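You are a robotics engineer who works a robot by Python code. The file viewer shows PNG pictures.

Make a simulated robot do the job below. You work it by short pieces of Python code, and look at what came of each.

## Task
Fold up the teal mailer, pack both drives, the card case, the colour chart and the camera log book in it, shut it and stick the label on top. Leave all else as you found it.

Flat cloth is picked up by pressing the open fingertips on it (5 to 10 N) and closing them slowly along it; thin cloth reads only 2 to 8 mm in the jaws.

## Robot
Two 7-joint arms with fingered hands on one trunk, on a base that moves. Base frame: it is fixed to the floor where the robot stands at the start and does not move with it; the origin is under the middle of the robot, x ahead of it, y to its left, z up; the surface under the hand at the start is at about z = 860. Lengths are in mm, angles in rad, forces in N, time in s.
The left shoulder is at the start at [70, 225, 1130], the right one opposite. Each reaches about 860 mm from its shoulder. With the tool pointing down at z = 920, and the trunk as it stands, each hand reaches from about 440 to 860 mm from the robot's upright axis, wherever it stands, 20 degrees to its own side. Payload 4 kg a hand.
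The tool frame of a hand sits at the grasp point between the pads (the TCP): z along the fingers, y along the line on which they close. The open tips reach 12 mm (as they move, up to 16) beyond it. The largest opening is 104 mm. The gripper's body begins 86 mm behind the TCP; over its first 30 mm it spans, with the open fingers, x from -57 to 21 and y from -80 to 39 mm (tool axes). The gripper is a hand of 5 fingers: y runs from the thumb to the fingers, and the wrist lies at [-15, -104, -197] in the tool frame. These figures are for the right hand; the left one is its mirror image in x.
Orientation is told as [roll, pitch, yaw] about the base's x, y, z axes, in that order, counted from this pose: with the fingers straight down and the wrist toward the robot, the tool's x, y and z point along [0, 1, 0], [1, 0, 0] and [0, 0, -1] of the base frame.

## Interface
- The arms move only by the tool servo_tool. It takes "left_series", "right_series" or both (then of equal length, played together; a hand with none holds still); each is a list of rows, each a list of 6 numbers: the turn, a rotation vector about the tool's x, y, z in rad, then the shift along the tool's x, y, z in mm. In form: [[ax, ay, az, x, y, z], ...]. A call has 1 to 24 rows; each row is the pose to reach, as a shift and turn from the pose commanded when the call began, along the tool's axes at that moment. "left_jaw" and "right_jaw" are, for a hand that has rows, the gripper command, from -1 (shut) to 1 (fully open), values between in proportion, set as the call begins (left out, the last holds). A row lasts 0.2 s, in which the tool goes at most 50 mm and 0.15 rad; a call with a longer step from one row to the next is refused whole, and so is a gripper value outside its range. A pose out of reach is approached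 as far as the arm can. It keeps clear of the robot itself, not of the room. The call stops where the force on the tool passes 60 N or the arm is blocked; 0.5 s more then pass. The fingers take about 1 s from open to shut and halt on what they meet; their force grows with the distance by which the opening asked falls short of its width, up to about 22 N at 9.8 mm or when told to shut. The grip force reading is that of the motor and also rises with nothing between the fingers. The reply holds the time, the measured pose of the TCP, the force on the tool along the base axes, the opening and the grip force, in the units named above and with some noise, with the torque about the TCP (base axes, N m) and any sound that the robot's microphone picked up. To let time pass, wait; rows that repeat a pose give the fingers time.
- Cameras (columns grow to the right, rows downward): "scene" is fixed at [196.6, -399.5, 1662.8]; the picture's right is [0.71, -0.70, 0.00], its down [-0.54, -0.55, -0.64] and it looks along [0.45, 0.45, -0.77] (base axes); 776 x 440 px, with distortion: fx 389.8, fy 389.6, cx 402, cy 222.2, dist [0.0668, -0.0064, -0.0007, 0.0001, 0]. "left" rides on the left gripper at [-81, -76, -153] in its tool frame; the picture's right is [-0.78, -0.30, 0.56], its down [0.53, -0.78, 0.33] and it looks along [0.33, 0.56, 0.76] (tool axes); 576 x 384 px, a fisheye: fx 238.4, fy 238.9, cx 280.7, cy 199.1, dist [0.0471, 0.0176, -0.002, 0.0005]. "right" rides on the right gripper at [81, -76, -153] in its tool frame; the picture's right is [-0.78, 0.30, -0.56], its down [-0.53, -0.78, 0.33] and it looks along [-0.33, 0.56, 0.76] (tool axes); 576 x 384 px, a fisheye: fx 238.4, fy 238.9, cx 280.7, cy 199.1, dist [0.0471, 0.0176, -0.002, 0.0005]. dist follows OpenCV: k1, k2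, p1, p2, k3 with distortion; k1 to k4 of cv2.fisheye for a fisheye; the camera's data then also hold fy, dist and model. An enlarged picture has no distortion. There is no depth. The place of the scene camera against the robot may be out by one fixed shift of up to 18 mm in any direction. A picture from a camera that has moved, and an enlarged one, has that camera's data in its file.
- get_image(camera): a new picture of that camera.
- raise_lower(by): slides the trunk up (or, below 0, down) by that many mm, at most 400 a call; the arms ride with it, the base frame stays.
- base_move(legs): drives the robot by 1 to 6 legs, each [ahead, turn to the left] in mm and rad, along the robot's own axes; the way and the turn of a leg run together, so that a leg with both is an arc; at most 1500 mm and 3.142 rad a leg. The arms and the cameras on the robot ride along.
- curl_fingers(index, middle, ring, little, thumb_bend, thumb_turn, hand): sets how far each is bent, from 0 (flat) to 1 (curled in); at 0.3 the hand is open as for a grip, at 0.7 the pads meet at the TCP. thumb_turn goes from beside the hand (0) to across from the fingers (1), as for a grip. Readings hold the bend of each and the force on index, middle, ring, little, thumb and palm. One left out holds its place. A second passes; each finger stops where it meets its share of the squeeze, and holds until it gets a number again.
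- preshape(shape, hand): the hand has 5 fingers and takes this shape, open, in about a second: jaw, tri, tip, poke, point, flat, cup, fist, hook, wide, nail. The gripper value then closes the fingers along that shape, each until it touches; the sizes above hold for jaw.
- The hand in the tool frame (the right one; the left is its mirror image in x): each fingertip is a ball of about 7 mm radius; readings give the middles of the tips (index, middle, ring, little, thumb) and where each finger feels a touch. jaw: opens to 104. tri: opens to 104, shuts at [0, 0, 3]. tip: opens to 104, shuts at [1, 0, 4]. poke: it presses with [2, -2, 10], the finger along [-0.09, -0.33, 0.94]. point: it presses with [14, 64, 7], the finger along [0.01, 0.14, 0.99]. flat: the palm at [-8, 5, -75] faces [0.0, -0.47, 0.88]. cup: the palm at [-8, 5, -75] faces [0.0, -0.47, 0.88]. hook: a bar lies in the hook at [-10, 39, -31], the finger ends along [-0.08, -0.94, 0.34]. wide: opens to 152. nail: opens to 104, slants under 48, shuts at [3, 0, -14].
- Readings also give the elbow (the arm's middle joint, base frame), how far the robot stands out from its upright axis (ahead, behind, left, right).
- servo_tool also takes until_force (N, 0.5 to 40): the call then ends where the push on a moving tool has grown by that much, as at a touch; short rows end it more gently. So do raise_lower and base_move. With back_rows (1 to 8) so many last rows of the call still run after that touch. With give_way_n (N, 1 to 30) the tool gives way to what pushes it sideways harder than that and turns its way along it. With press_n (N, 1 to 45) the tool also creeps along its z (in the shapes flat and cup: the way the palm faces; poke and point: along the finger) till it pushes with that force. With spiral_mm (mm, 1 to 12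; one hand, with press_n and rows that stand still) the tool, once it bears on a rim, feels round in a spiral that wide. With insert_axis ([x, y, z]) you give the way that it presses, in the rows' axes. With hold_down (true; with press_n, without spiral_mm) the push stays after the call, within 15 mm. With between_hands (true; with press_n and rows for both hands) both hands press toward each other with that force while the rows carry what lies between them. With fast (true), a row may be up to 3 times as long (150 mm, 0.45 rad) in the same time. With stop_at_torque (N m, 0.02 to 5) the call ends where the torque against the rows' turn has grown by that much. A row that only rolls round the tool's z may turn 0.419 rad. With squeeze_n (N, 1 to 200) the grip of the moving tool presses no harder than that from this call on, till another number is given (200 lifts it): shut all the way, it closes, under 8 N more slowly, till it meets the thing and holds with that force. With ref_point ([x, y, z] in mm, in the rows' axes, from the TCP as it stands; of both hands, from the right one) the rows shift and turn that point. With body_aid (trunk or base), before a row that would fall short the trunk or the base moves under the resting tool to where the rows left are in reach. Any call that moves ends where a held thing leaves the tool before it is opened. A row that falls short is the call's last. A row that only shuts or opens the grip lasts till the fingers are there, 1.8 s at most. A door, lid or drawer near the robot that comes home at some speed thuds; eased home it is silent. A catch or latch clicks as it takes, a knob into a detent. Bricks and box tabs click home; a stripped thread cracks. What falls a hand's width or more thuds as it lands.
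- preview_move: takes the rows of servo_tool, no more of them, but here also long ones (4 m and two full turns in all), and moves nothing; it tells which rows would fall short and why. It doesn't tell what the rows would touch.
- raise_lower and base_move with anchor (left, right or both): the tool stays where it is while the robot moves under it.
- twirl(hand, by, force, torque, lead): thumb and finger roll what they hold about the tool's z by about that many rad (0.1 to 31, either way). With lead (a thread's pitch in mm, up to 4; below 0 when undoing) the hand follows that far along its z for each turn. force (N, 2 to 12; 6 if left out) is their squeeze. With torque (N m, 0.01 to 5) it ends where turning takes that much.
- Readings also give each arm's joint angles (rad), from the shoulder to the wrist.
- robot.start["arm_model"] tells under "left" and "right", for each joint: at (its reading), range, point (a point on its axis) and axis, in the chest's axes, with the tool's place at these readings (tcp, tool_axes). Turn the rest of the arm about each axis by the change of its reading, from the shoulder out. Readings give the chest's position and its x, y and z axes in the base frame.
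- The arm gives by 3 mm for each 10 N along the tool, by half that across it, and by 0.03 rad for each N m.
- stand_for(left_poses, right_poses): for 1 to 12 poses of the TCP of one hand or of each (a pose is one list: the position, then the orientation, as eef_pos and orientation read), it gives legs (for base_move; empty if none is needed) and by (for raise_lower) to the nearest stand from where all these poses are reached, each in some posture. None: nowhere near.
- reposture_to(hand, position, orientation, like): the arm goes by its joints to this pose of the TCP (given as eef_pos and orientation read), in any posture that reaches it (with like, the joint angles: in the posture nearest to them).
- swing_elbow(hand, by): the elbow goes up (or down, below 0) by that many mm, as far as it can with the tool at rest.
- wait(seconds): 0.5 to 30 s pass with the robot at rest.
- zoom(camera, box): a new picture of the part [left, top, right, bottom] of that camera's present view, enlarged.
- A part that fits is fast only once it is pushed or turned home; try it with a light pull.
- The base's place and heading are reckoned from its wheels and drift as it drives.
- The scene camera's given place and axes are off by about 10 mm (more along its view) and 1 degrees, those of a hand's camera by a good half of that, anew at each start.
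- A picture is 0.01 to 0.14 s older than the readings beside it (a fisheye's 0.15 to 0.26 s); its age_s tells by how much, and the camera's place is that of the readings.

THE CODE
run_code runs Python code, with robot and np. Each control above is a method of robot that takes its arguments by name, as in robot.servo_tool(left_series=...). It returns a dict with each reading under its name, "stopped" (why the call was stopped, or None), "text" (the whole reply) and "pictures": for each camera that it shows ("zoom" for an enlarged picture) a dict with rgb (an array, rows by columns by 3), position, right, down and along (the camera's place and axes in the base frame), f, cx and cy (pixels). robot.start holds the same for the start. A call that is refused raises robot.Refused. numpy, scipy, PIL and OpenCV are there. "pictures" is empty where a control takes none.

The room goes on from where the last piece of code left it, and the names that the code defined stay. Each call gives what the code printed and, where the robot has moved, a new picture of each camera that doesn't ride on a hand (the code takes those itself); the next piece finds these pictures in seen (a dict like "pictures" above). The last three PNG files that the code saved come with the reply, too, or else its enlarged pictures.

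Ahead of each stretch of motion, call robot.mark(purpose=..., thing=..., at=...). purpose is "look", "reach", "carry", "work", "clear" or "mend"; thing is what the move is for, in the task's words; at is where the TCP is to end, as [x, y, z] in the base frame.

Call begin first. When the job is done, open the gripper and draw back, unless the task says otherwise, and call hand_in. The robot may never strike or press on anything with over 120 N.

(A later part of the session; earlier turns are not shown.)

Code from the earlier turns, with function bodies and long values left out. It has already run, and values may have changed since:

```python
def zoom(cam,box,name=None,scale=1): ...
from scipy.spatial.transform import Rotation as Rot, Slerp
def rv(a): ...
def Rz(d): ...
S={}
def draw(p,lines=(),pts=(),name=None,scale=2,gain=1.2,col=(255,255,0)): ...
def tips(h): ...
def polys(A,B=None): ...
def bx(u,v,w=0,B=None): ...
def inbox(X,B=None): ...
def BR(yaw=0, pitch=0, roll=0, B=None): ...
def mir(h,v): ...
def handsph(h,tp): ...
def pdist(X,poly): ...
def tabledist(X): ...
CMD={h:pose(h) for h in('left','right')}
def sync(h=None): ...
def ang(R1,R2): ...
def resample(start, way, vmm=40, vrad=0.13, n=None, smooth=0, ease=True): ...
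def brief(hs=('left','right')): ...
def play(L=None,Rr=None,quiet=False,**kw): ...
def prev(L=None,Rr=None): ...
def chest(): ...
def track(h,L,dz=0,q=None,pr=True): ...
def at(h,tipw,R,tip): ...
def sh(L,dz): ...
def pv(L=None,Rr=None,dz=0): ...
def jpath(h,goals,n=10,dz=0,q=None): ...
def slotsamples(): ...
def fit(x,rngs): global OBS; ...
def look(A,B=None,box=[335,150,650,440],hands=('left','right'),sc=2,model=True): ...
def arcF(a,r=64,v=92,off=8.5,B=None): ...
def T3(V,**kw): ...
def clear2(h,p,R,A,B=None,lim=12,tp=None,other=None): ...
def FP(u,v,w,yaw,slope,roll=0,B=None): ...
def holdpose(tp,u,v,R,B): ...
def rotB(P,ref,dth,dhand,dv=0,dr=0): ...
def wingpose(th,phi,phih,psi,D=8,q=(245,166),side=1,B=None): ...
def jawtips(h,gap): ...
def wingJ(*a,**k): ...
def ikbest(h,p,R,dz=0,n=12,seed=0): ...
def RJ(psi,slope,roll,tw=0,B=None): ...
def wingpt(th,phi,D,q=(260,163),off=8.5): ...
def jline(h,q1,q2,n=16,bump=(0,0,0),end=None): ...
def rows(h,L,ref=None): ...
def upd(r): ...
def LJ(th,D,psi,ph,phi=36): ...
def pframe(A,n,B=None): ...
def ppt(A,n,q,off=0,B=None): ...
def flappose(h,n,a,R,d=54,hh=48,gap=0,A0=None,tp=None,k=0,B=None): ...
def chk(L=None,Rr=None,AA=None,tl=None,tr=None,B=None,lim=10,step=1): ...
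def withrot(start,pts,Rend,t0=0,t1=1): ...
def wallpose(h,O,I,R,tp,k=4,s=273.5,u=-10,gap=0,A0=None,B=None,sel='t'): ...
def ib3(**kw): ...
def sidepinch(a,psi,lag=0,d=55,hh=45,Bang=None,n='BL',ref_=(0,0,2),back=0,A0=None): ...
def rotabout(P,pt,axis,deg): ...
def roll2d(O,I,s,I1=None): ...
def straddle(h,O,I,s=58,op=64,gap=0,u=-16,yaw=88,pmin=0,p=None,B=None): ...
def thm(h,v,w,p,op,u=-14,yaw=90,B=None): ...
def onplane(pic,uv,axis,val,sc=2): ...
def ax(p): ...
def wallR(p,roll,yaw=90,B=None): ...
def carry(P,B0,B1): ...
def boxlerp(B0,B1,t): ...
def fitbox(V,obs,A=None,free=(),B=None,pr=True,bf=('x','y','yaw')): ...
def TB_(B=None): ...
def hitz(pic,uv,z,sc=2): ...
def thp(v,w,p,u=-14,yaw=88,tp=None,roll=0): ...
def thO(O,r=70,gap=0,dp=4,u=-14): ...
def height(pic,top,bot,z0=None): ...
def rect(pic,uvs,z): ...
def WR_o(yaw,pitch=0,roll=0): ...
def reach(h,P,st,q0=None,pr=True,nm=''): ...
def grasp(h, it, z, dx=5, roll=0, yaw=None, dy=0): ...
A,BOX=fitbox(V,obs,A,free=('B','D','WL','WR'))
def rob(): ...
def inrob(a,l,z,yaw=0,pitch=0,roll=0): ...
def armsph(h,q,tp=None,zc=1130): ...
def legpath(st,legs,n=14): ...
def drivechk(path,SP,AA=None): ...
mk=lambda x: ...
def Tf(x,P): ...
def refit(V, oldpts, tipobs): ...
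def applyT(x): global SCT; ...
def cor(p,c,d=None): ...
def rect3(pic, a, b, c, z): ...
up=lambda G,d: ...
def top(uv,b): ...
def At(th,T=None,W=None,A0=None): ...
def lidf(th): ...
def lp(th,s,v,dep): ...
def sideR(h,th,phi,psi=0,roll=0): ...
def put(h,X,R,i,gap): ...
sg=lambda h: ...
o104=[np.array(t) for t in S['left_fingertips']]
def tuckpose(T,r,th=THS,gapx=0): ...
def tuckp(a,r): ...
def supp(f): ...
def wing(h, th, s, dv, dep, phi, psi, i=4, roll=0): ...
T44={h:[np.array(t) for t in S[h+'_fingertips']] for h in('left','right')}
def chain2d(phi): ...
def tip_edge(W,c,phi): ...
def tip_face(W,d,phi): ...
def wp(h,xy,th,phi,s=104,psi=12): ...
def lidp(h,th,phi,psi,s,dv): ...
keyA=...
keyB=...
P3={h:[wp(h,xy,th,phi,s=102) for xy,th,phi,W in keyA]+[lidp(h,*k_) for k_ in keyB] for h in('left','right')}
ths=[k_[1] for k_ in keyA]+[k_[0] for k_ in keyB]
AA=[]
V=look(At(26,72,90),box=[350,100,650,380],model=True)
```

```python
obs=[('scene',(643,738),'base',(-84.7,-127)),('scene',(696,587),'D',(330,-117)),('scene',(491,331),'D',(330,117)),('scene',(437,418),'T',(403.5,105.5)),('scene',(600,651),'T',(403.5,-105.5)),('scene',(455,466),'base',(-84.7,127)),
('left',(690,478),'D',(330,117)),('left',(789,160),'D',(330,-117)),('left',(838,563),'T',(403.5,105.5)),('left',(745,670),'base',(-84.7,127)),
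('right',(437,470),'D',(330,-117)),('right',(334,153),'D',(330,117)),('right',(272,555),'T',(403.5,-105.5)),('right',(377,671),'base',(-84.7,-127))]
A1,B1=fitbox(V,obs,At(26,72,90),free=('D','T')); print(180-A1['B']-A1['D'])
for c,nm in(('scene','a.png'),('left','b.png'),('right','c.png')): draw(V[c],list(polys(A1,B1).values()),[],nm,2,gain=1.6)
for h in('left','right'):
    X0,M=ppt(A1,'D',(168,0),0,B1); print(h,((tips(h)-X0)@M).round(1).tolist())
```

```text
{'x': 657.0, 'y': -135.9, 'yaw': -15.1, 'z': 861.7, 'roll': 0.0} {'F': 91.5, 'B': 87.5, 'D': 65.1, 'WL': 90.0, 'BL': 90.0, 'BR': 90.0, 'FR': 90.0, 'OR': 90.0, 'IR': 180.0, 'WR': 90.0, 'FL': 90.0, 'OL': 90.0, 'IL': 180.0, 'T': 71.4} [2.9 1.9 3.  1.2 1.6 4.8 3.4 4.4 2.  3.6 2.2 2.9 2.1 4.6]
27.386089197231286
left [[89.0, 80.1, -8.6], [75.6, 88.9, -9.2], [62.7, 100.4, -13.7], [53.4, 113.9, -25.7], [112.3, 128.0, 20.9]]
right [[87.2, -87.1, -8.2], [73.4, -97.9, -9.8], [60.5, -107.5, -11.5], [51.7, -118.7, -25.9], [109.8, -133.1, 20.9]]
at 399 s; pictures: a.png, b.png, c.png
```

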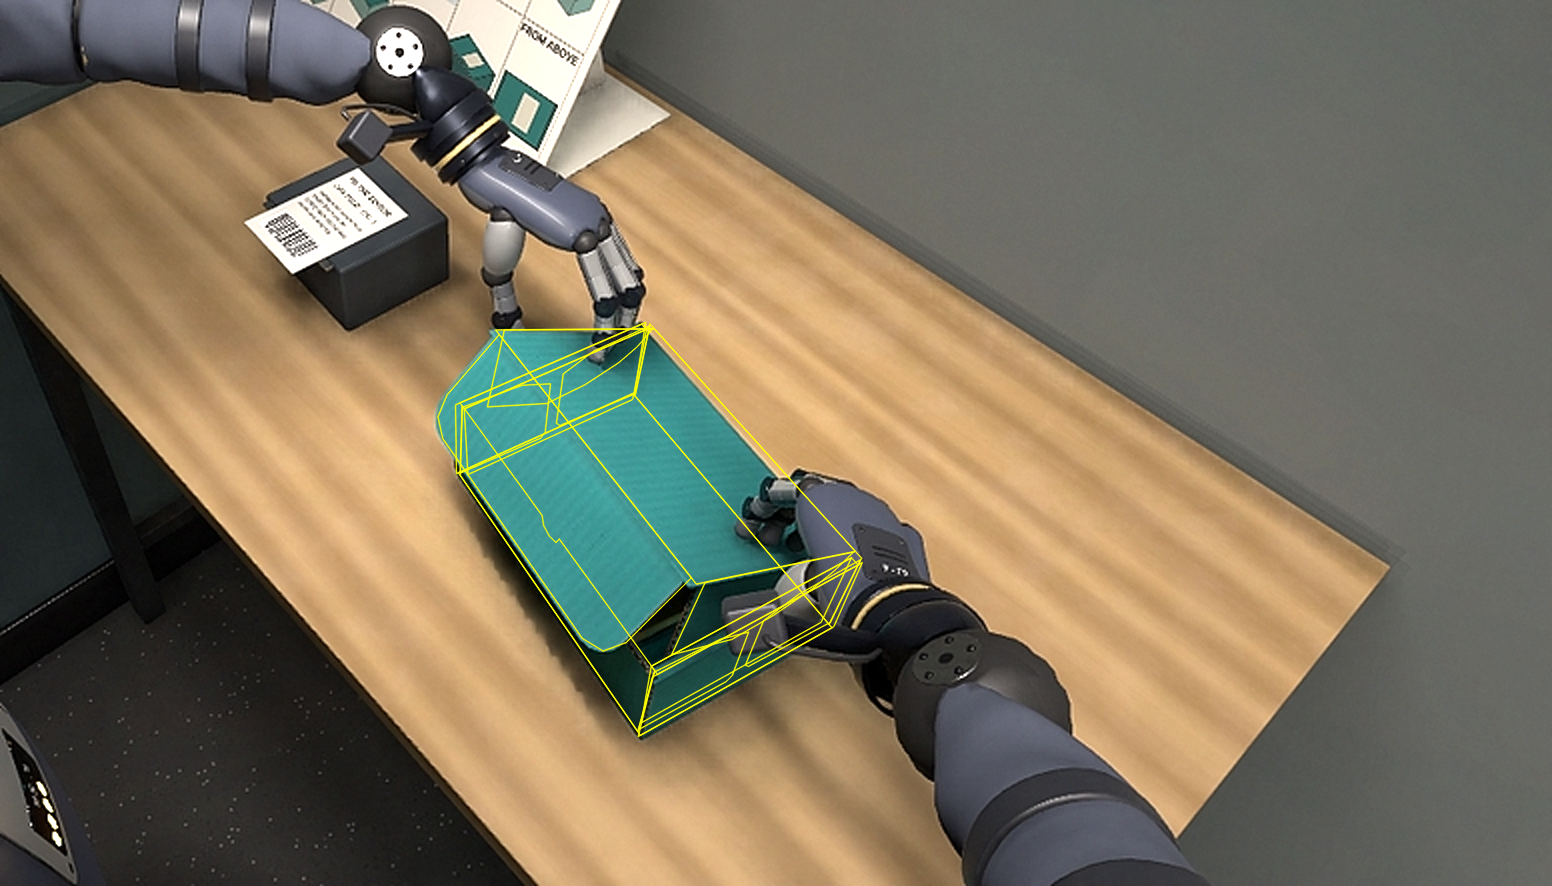

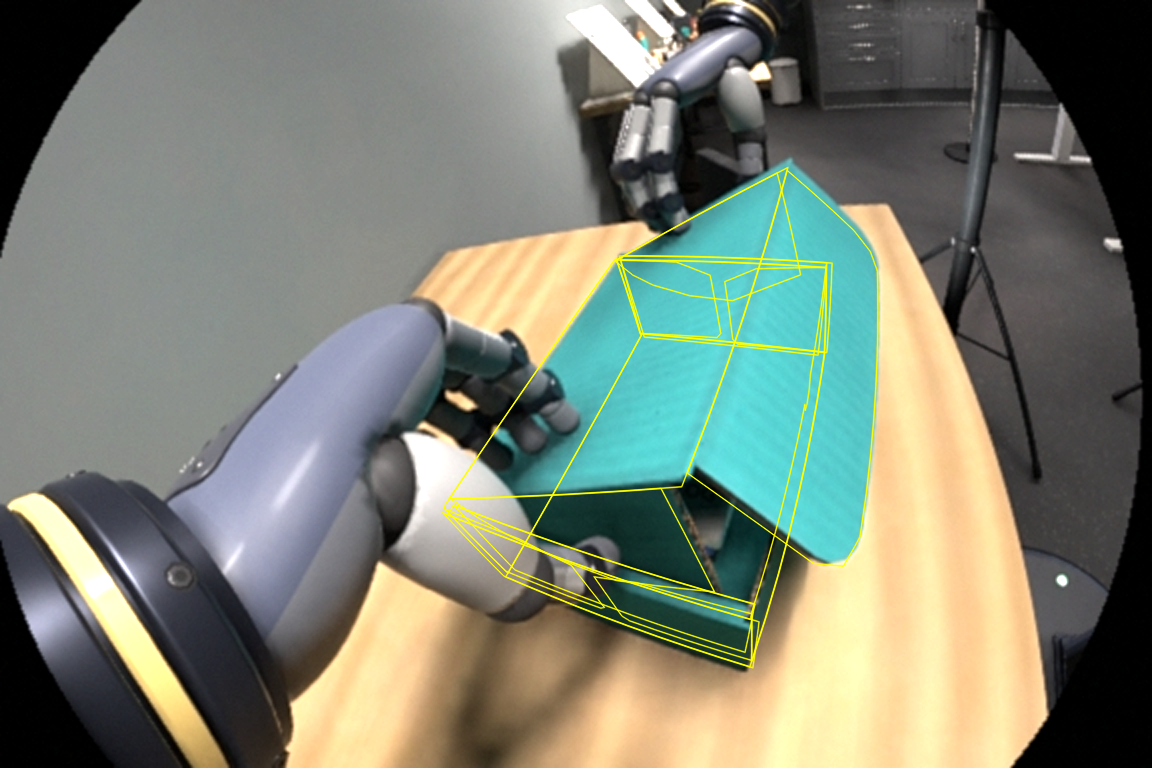

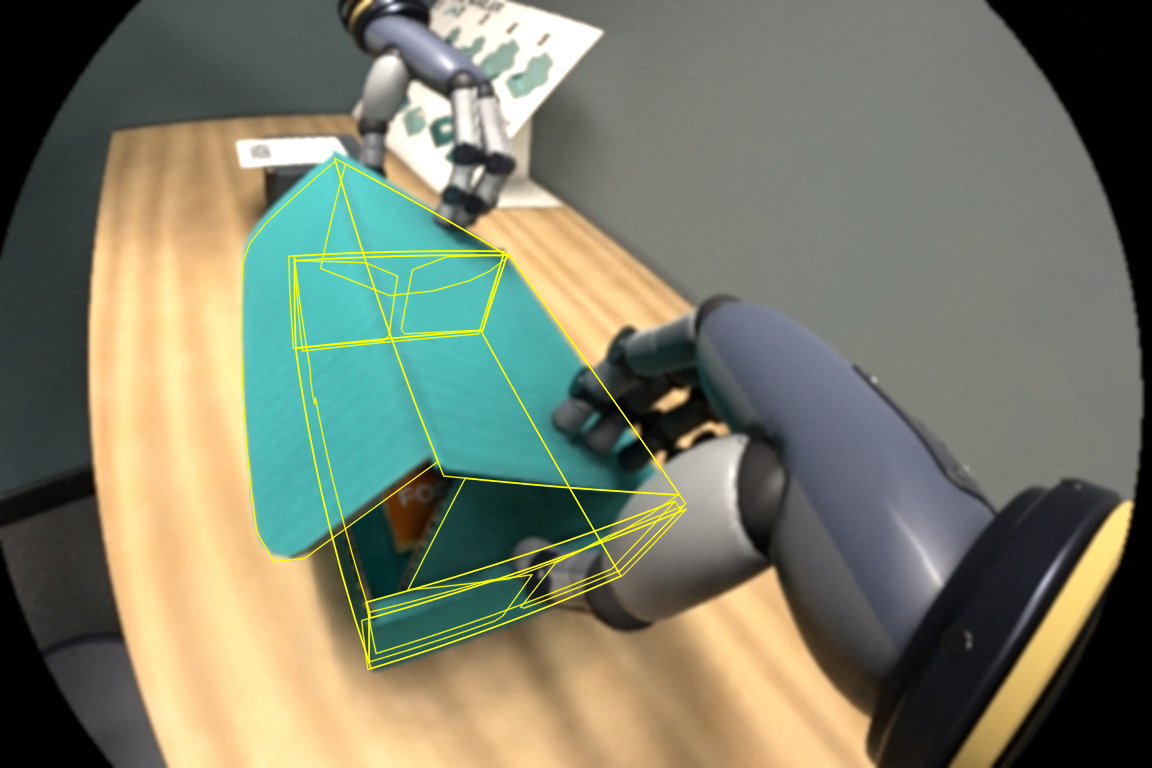

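```python
BOX.update(B1); A=dict(A1); eu=Rz(BOX['yaw'])[:,0]; ev=Rz(BOX['yaw'])[:,1]
print('F top',inbox(ppt(A,'F',(-168,50))[0]).round(1),'B top',inbox(ppt(A,'B',(168,50))[0]).round(1))
G2=64; t64=jawtips('right',G2+1); VT=0
RC=BR(10,-33)
def thumbp(th,T,r,extra=0,R=None):
    R=RC if R is None else R
    X,M=ppt(At(th,T),'T',(330+r,VT),-9-extra); return (X-R@np.array(t64[4]),R)
RB=BR(-85,0,0)
for ub in(104,):
    BS=(bx(ub,48,60),RB); print(clear2('left',*BS,At(45,71),tp=o104,lim=20))
def backstop(gap):
    lo,hi=90,120
    for i in range(12):
        m=(lo+hi)/2; C,Rr_,N=handsph('left',o104); X=C@RB.T+bx(m,48,60); PLs=polys(At(45,71)); d=min((pdist(X,PLs[k])-Rr_-1.5).min() for k in('B','D'))
        if d<gap: lo=m
        else: hi=m
    return (bx(m,48,60),RB)
BS=backstop(2); print(inbox(BS[0]),clear2('left',*BS,At(45,71),tp=o104,lim=12))
pL,RL=CMD['left']; pR,RR=CMD['right']
def mix(Ra,Rb,f): return Ra@rv(Rot.from_matrix(Ra.T@Rb).as_rotvec()*f)
PRE=thumbp(46,71,58,14)
wayL=[(bx(22,122,180),mix(RL,RB,0.25)),(bx(100,95,150),mix(RL,RB,0.85)),(BS[0]+eu*8+[0,0,35],RB),BS]
wayR=[(bx(18,-122,182),mix(RR,RC,0.1)),(bx(-25,-100,250),mix(RR,RC,0.5)),(PRE[0]+[0,0,22]-ev*15,RC),PRE]
Lp=resample(CMD['left'],wayL,vmm=30,smooth=0.6); Rp=resample(CMD['right'],wayR,vmm=30,smooth=0.6); n=max(len(Lp),len(Rp))
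Lp=resample(CMD['left'],wayL,vmm=30,smooth=0.6,n=n); Rp=resample(CMD['right'],wayR,vmm=30,smooth=0.6,n=n); print(n,inbox(PRE[0]))
AA=[At(32,71),At(42,71)]+[At(48,71)]
chk(L=Lp,Rr=Rp,AA=AA,tl=o104,tr=t64,lim=8)
print(prev(Lp,Rp)[:200]); q=track('left',Lp[::4]+[BS]); q=track('right',Rp[::3]+[PRE,thumbp(28,110,52)])
```

```text
F top [-79.3  49.1  83.4] B top [85.1 49.1 83.4]
{'B': ('t6', 2), 'D': ('t6', 2), 'BL': ('t6', 10), 'WL': ('t6', 6), 'OL': ('t6', 13), 'SL': ('t6', 11), 'IL': ('t6', 11)}
[104.92  48.    60.  ] {'B': ('t6', 3), 'D': ('t6', 3), 'BL': ('t6', 10), 'WL': ('t6', 7), 'SL': ('t6', 12), 'IL': ('t6', 12)}
11 [-54.57   5.67 218.65]
9 [('L', [108.0, 49.0, 73.0], {'B': ('t7', 7), 'D': ('t7', 7)})]
10 [('L', [105.0, 48.0, 60.0], {'B': ('t6', 3), 'D': ('t6', 3), 'WL': ('t6', 7)})]
every row is in reach
left fingertips at the last pose, as now bent (base frame): [[760.0, -145.0, 915.0], [776.0, -148.0, 915.0], [793.0, -151.0, 919.0], [808.0, -155.0, 932.0], [776.0, -87.0, 917.0]
  q [ 1.49  0.94 -1.62  1.57 -0.83  0.8   2.51] e 0 0.00 margin 0.49 elbow [ 279.  481. 1186.] wrist [ 540.  317. 1150.]
  q [ 1.54  0.63 -1.52  1.12 -0.93  1.18  2.21] e 0 0.00 margin 0.79 elbow [ 348.  403. 1197.] wrist [ 631.  275. 1203.]
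  q [ 1.45  0.32 -1.47  0.77 -1.09  1.27  1.93] e 0 0.00 margin 0.72 elbow [ 388.  309. 1169.] wrist [ 675.  193. 1156.]
  q [ 1.39  0.31 -1.46  0.78 -1.13  1.23  1.91] e 0 0.00 margin 0.71 elbow [ 385.  307. 1148.] wrist [ 670.  185. 1119.]
  q [ 2.08  0.68 -2.46  1.85  0.24  0.15  1.94] e 0 0.00 margin 0.10 elbow [ 308. -422. 1320.] wrist [ 484. -233. 1148.]
  q [ 1.62  0.93 -1.58  2.04  1.18 -0.66  0.8 ] e 0 0.00 margin 0.47 elbow [ 283. -478. 1214.] wrist [ 438. -209. 1219.]
  q [ 1.41  0.67 -1.26  2.29  0.6  -1.37  1.29] e 0 0.00 margin 0.22 elbow [ 338. -414. 1165.] wrist [ 347. -113. 1240.]
  q [ 1.29  0.22 -1.35  2.19  0.14 -1.89  1.38] e 0 0.00 margin 0.12 elbow [ 384. -279. 1116.] wrist [ 301.    8. 1200.]
  q [ 1.07  0.14 -1.22  2.17 -0.07 -1.9   1.16] e 0 0.00 margin 0.11 elbow [ 362. -253. 1051.] wrist [ 300.   19. 1189.]
  q [ 0.52  0.05 -1.    2.08 -0.49 -1.54  0.83] e 0 0.00 margin 0.44 elbow [ 244. -226.  923.] wrist [ 315.   18. 1103.]
at 399 s; pictures: scene
```

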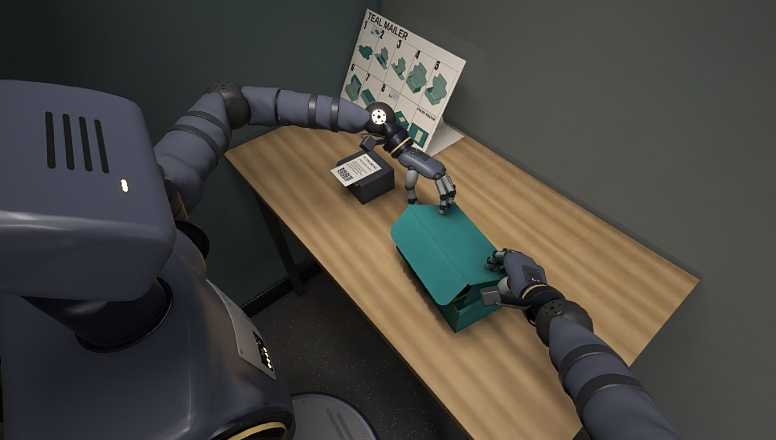

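```python
G2=75; t64=jawtips('right',G2+1); RC=BR(35,-27)
def parts(P):
    C,Rr_,N=handsph('left',o104); X=C@P[1].T+P[0]; PLs=polys(At(45,71)); d=np.min([pdist(X,PLs[k])-Rr_-1.5 for k in('B','D')],axis=0)
    return {g:round(float(min(d[i] for i in range(len(N)) if N[i][0]==g)),1) for g in 'itpf'}
for yw in(-85,-88,-90,-92): print(yw,parts((bx(103,48,60),BR(yw))))
RB=BR(-89,0,0); BS=backstop(2); print(inbox(BS[0]),parts(BS))
PRE=thumbp(46,71,58,14)
wayL=[(bx(22,122,180),mix(RL,RB,0.25)),(bx(100,95,150),mix(RL,RB,0.85)),(BS[0]+eu*8+[0,0,35],RB),BS]
wayR=[(bx(18,-122,182),mix(RR,RC,0.1)),(bx(-25,-95,248),mix(RR,RC,0.5)),(PRE[0]+[0,0,22]-ev*15,RC),PRE]
Lp=resample(CMD['left'],wayL,vmm=30,smooth=0.6); Rp=resample(CMD['right'],wayR,vmm=30,smooth=0.6); n=max(len(Lp),len(Rp))
Lp=resample(CMD['left'],wayL,vmm=30,smooth=0.6,n=n); Rp=resample(CMD['right'],wayR,vmm=30,smooth=0.6,n=n); print(n,inbox(PRE[0]))
chk(L=Lp,Rr=Rp,AA=AA,tl=o104,tr=t64,lim=8)
keyT=[(45,71,58),(41,80,56),(38,90,55),(35,100,54),(33,107,53),(32,112,53),(28,111,52),(24,108,52)]
TT=[thumbp(*k_) for k_ in keyT]
chk(L=[BS],Rr=TT,AA=[At(a,b) for a,b,c in keyT],tl=o104,tr=t64,lim=8)
print([inbox(p+R@t64[4]).round().tolist() for p,R in TT])
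print(prev(Lp+[BS]*8,Rp+TT)[:200]); q=track('left',Lp[::4]+[BS]); q=track('right',Rp[::3]+[PRE,TT[-1]])
```

```text
-85 {'i': 7.0, 't': 0.1, 'p': 36.8, 'f': 61.8}
-88 {'i': 4.1, 't': 3.1, 'p': 36.1, 'f': 64.0}
-90 {'i': 2.1, 't': 5.1, 'p': 35.6, 'f': 65.4}
-92 {'i': 0.2, 't': 7.1, 'p': 35.1, 'f': 66.8}
[101.9  48.   60. ] {'i': 2.0, 't': 3.0, 'p': 35.1, 'f': 63.9}
11 [-54.02  22.92 217.51]
9 [('L', [105.0, 49.0, 73.0], {'B': ('i7', 6), 'D': ('i7', 6)})]
10 [('L', [102.0, 48.0, 60.0], {'B': ('i6', 2), 'D': ('i6', 3), 'WL': ('t6', 8)})]
0 [('L', [102.0, 48.0, 60.0], {'B': ('i6', 2), 'D': ('i6', 3), 'WL': ('t6', 8)}), ('R', [-50.0, 23.0, 202.0], {'T': ('tT', 1)})]
1 [('L', [102.0, 48.0, 60.0], {'B': ('i6', 2), 'D': ('i6', 3), 'WL': ('t6', 8)}), ('R', [-51.0, 23.0, 183.0], {'T': ('tT', 1)})]
2 [('L', [102.0, 48.0, 60.0], {'B': ('i6', 2), 'D': ('i6', 3), 'WL': ('t6', 8)}), ('R', [-48.0, 23.0, 167.0], {'T': ('tT', 1)})]
3 [('L', [102.0, 48.0, 60.0], {'B': ('i6', 2), 'D': ('i6', 3), 'WL': ('t6', 8)}), ('R', [-43.0, 23.0, 153.0], {'D': ('iT', 8), 'T': ('tT', 1)})]
4 [('L', [102.0, 48.0, 60.0], {'B': ('i6', 2), 'D': ('i6', 3), 'WL': ('t6', 8)}), ('R', [-39.0, 23.0, 145.0], {'D': ('iT', 8), 'T': ('tT', 1)})]
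5 [('L', [102.0, 48.0, 60.0], {'B': ('i6', 2), 'D': ('i6', 3), 'WL': ('t6', 8)}), ('R', [-35.0, 23.0, 141.0], {'T': ('tT', 1)})]
6 [('L', [102.0, 48.0, 60.0], {'B': ('i6', 2), 'D': ('i6', 3), 'WL': ('t6', 8)}), ('R', [-38.0, 23.0, 131.0], {'D': ('iT', 7), 'T': ('tT', 1)})]
7 [('L', [102.0, 48.0, 60.0], {'B': ('i6', 2), 'D': ('i6', 3), 'WL': ('t6', 8)}), ('R', [-42.0, 23.0, 121.0], {'D': ('iT', 3), 'T': ('tT', 1)})]
[[-83.0, 0.0, 179.0], [-83.0, -0.0, 160.0], [-81.0, -0.0, 144.0], [-76.0, -0.0, 130.0], [-71.0, 0.0, 122.0], [-68.0, 0.0, 118.0], [-71.0, -0.0, 108.0], [-75.0, 0.0, 98.0]]
every row is in reach
left fingertips at the last pose, as now bent (base frame): [[755.0, -143.0, 915.0], [771.0, -148.0, 915.0], [788.0, -152.0, 919.0], [802.0, -157.0, 932.0], [775.0, -87.0, 917.0]
  q [ 1.49  0.94 -1.61  1.56 -0.83  0.81  2.51] e 0 0.00 margin 0.49 elbow [ 279.  480. 1186.] wrist [ 541.  317. 1150.]
  q [ 1.54  0.62 -1.51  1.09 -0.91  1.22  2.16] e 0 0.00 margin 0.79 elbow [ 350.  400. 1196.] wrist [ 635.  276. 1203.]
  q [ 1.46  0.3  -1.46  0.73 -1.07  1.32  1.86] e 0 0.00 margin 0.68 elbow [ 389.  302. 1170.] wrist [ 680.  192. 1157.]
  q [ 1.39  0.29 -1.45  0.74 -1.12  1.28  1.83] e 0 0.00 margin 0.69 elbow [ 387.  300. 1148.] wrist [ 674.  184. 1119.]
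  q [ 2.08  0.68 -2.46  1.84  0.2   0.16  1.97] e 0 0.00 margin 0.11 elbow [ 308. -423. 1319.] wrist [ 485. -233. 1148.]
  q [ 2.35  0.62 -2.53  1.97  0.67  0.05  1.66] e 19 0.04 margin 0.04 elbow [ 277. -407. 1387.] wrist [ 457. -210. 1228.]
  q [ 1.48  0.77 -1.32  2.18  0.89 -0.99  1.  ] e 0 0.00 margin 0.33 elbow [ 320. -440. 1186.] wrist [ 387. -143. 1247.]
  q [ 1.34  0.43 -1.3   2.19  0.48 -1.36  1.16] e 0 0.00 margin 0.32 elbow [ 371. -345. 1138.] wrist [ 345.  -46. 1218.]
  q [ 1.28  0.39 -1.28  2.17  0.42 -1.38  1.14] e 0 0.00 margin 0.34 elbow [ 371. -333. 1120.] wrist [ 344.  -36. 1208.]
  q [ 0.88  0.37 -1.19  2.09  0.14 -1.24  0.94] e 0 0.00 margin 0.42 elbow [ 316. -328. 1009.] wrist [ 357.  -37. 1111.]
at 399 s; pictures: scene
```

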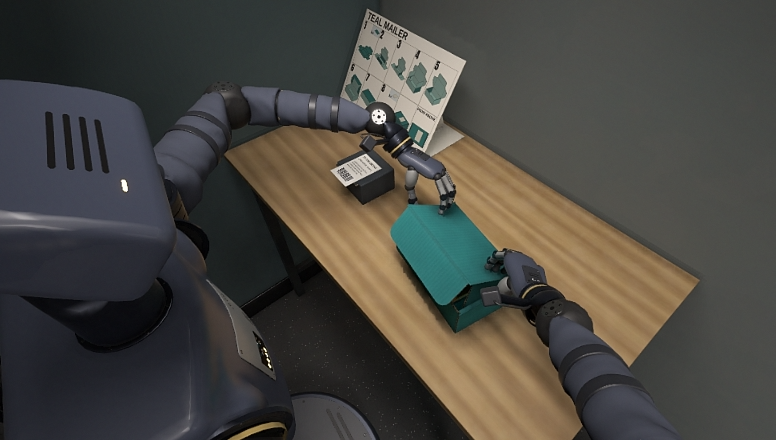

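```python
robot.mark(purpose='reach',thing='tuck flap of the mailer lid',at=PRE[0].round().tolist())
r=play(L=Lp,Rr=Rp,left_jaw=1,right_jaw=G2/52-1); print(S['left_elbow'],S['right_elbow'],S['left_joint angles'],S['right_joint angles'])
V=look(At(45,71,90),box=[350,100,650,380],model=True); print(np.round(S['right_fingertips'],1))
```

```text
>> left joints allow a turn about the tool's z of: [0.175, -0.698] | right joints allow a turn about the tool's z of: [1.745, -6.283]
L p [ 767.1 -116.5  919.6] box [101.2  47.5  57.9] err [-0.8 -0.3 -2.1] 0.007 F [-0.2, -0.1, 0.4] gap 96.6 ff [0.0, 0.0, 0.0, 0.0, 0.0, 0.0]
R p [ 612.9  -99.9 1079.1] box [-51.9  23.3 217.4] err [ 2.1 -0.2 -0.1] 0.006 F [0.1, -0.5, -0.5] gap 73.8 ff [0.0, 0.0, 0.0, 0.1, 0.0, 0.0]
[550.2, 144.4, 1158.7] [385.5, -413.1, 1400.0] [1.428, 0.276, -1.574, 0.71, -0.998, 1.25, 1.798] [2.251, 0.215, -2.215, 2.171, 0.468, -0.894, 2.128]
[[  5.7  44.3   3.6]
 [-11.3  44.    4. ]
 [-28.2  45.4   0.1]
 [-41.7  45.8 -14.2]
 [  0.  -45.    3.4]]
at 407 s; pictures: scene, a.png, b.png, c.png
```

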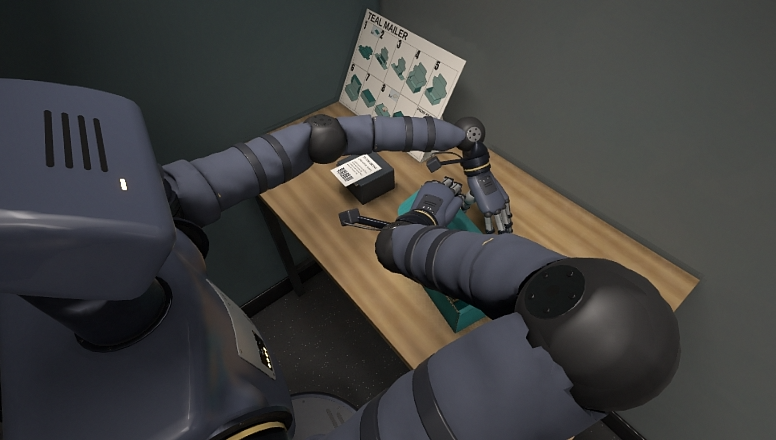

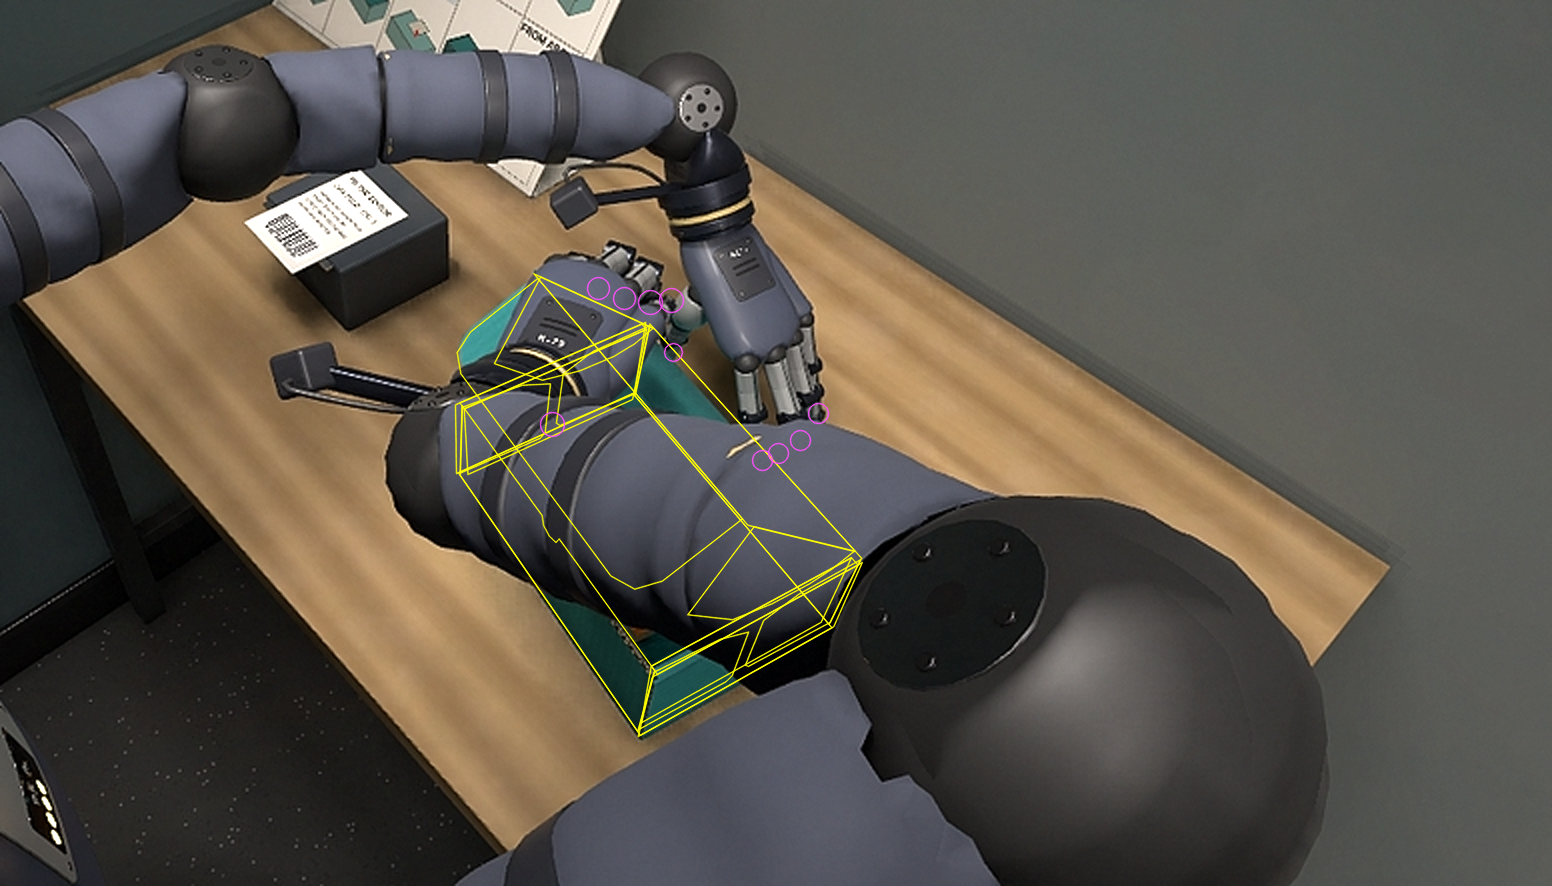

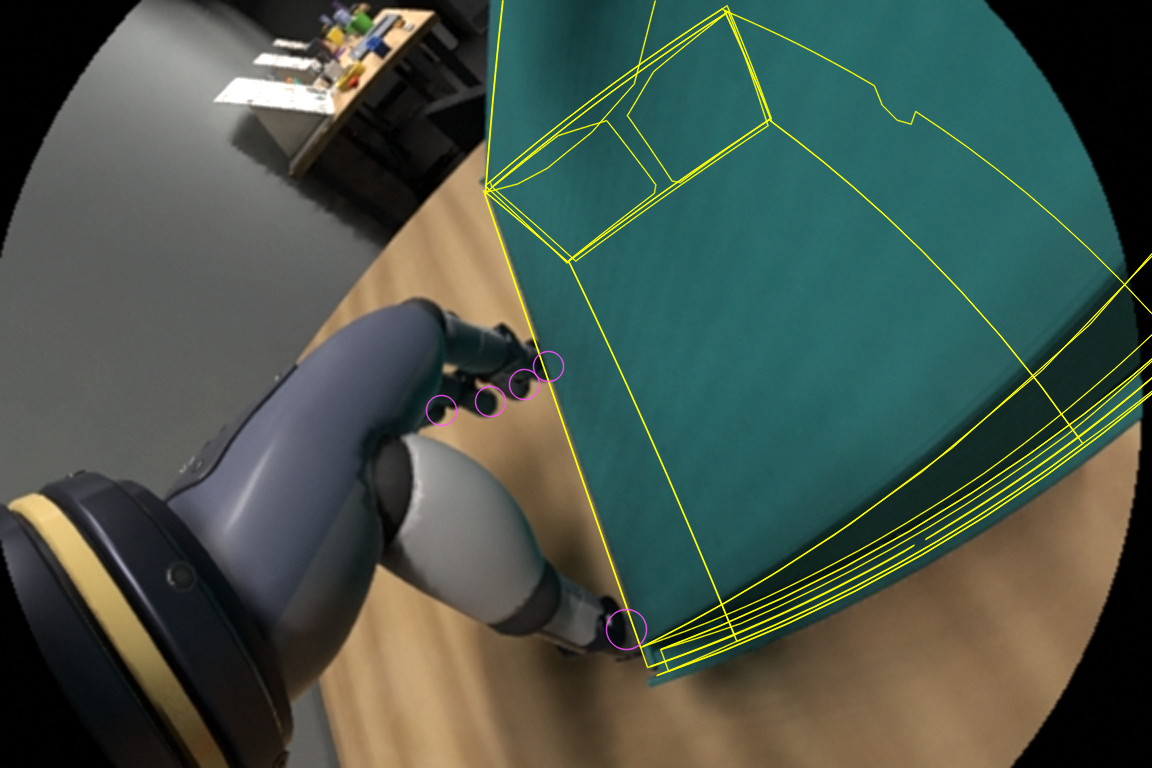

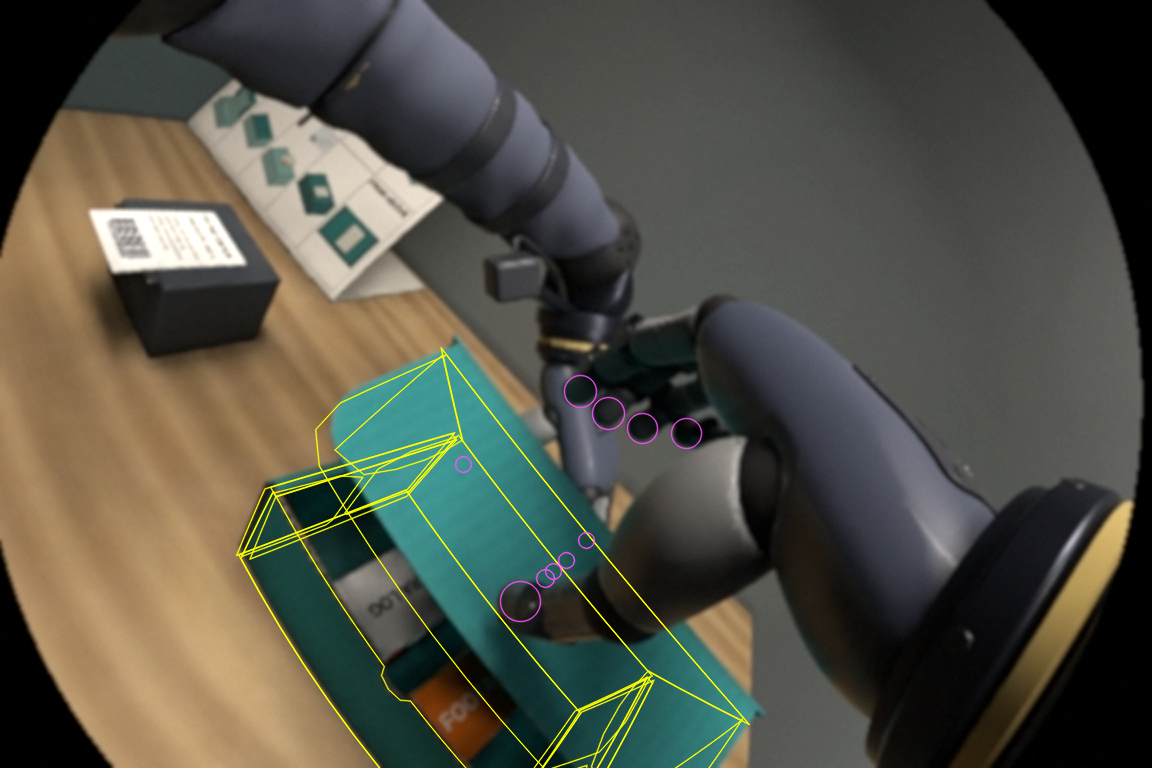

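```python
obs=[('right',(456,340),'D',(330,117)),('right',(763,712),'D',(330,-117)),('right',(332,420),'T',(403.5,105.5)),('right',(269,484),'OL',(-84.7,211)),('right',(241,556),'base',(-84.7,127)),('right',(385,668),'F',(-168,11)),
('scene',(643,738),'base',(-84.7,-127)),('scene',(537,276),'D',(330,117)),('scene',(459,348),'T',(403.5,105.5)),('left',(649,685),'OL',(84.7,211)),('left',(481,183),'OR',(84.7,-211))]
A1,B1=fitbox(V,obs,At(46,71,90),free=('D','T')); print(180-A1['B']-A1['D'])
Z2=cor(zoom('right',[100,150,400,384]),'right'); draw(Z2,list(polys(A1,B1).values()),list(tips('right')),'c.png',2,gain=1.8)
X0,M=ppt(A1,'T',(330,0),0,B1); print(((tips('right')-X0)@M).round(1).tolist())
```

```text
{'x': 658.3, 'y': -137.5, 'yaw': -15.0, 'z': 861.7, 'roll': 0.0} {'F': 91.5, 'B': 87.5, 'D': 45.7, 'WL': 90.0, 'BL': 90.0, 'BR': 90.0, 'FR': 90.0, 'OR': 90.0, 'IR': 180.0, 'WR': 90.0, 'FL': 90.0, 'OL': 90.0, 'IL': 180.0, 'T': 70.1} [2.6 2.6 1.2 3.2 2.  1.6 0.5 5.8 3.  3.3 2.3]
46.78460082316883
[[-14.4, 52.9, -31.9], [-23.1, 38.9, -27.5], [-33.3, 24.8, -27.6], [-40.9, 10.2, -38.3], [58.4, 2.4, -19.4]]
at 409 s; pictures: c.png
```

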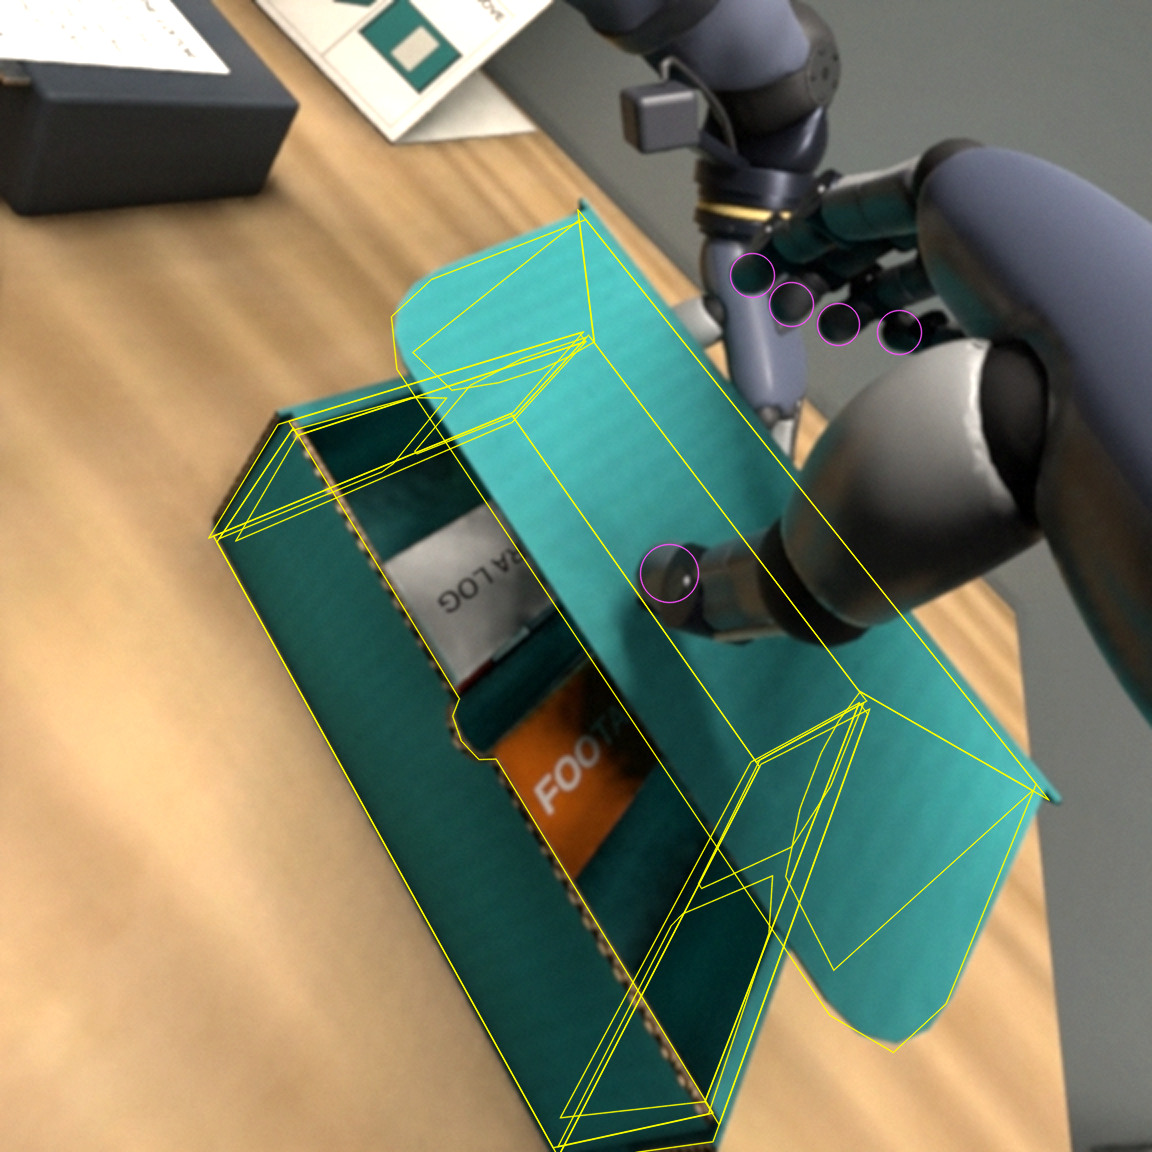

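```python
BOX.update(B1); A=dict(A1); eu=Rz(BOX['yaw'])[:,0]; ev=Rz(BOX['yaw'])[:,1]; t64=[np.array(t) for t in S['right_fingertips']]
keyT=[(46.5,70,58),(44,76,57),(41.5,82,56),(39,90,55),(36.5,98,54),(34.5,105,53),(33,110,53)]
TT=[thumbp(*k_) for k_ in keyT]
robot.mark(purpose='work',thing='tuck flap of the mailer lid',at=thumbp(24,108,52)[0].round().tolist())
r=play(Rr=TT); brief(['left']); print(S['right_elbow'],S['right_joint angles'])
V=look(At(33,107,90),box=[350,100,650,380],model=True)
Z2=cor(zoom('right',[100,100,400,384]),'right'); draw(Z2,list(polys(At(33,107,90)).values()),list(tips('right')),'c.png',2,gain=1.8)
```

```text
>> left_touch: [[-14.0, 50.4, -21.0], -, -, -, -] | right_touch: [-, -, -, -, [-3.2, -43.3, 7.4]] | right joints allow a turn about the tool's z of: [1.745, -4.887]
R p [ 629.8 -106.8 1006.7] box [-35.5  22.3 145. ] err [ 1.7 -0.2  0.2] 0.008 F [-3.2, 1.2, 0.8] gap 77.4 ff [0.0, 0.1, 0.0, 0.0, 3.0, 0.0]
L p [ 767.  -116.3  919.8] box [99.5 48.6 58.1] err [-0.9 -0.1 -1.9] 0.006 F [0.7, -0.2, 0.5] gap 96.6 ff [1.2, 0.1, 0.1, 0.0, 0.0, 0.0]
[427.5, -424.9, 1327.5] [1.99, 0.23, -2.241, 2.094, 0.26, -0.97, 2.108]
at 416 s; pictures: scene, a.png, b.png, c.png
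```

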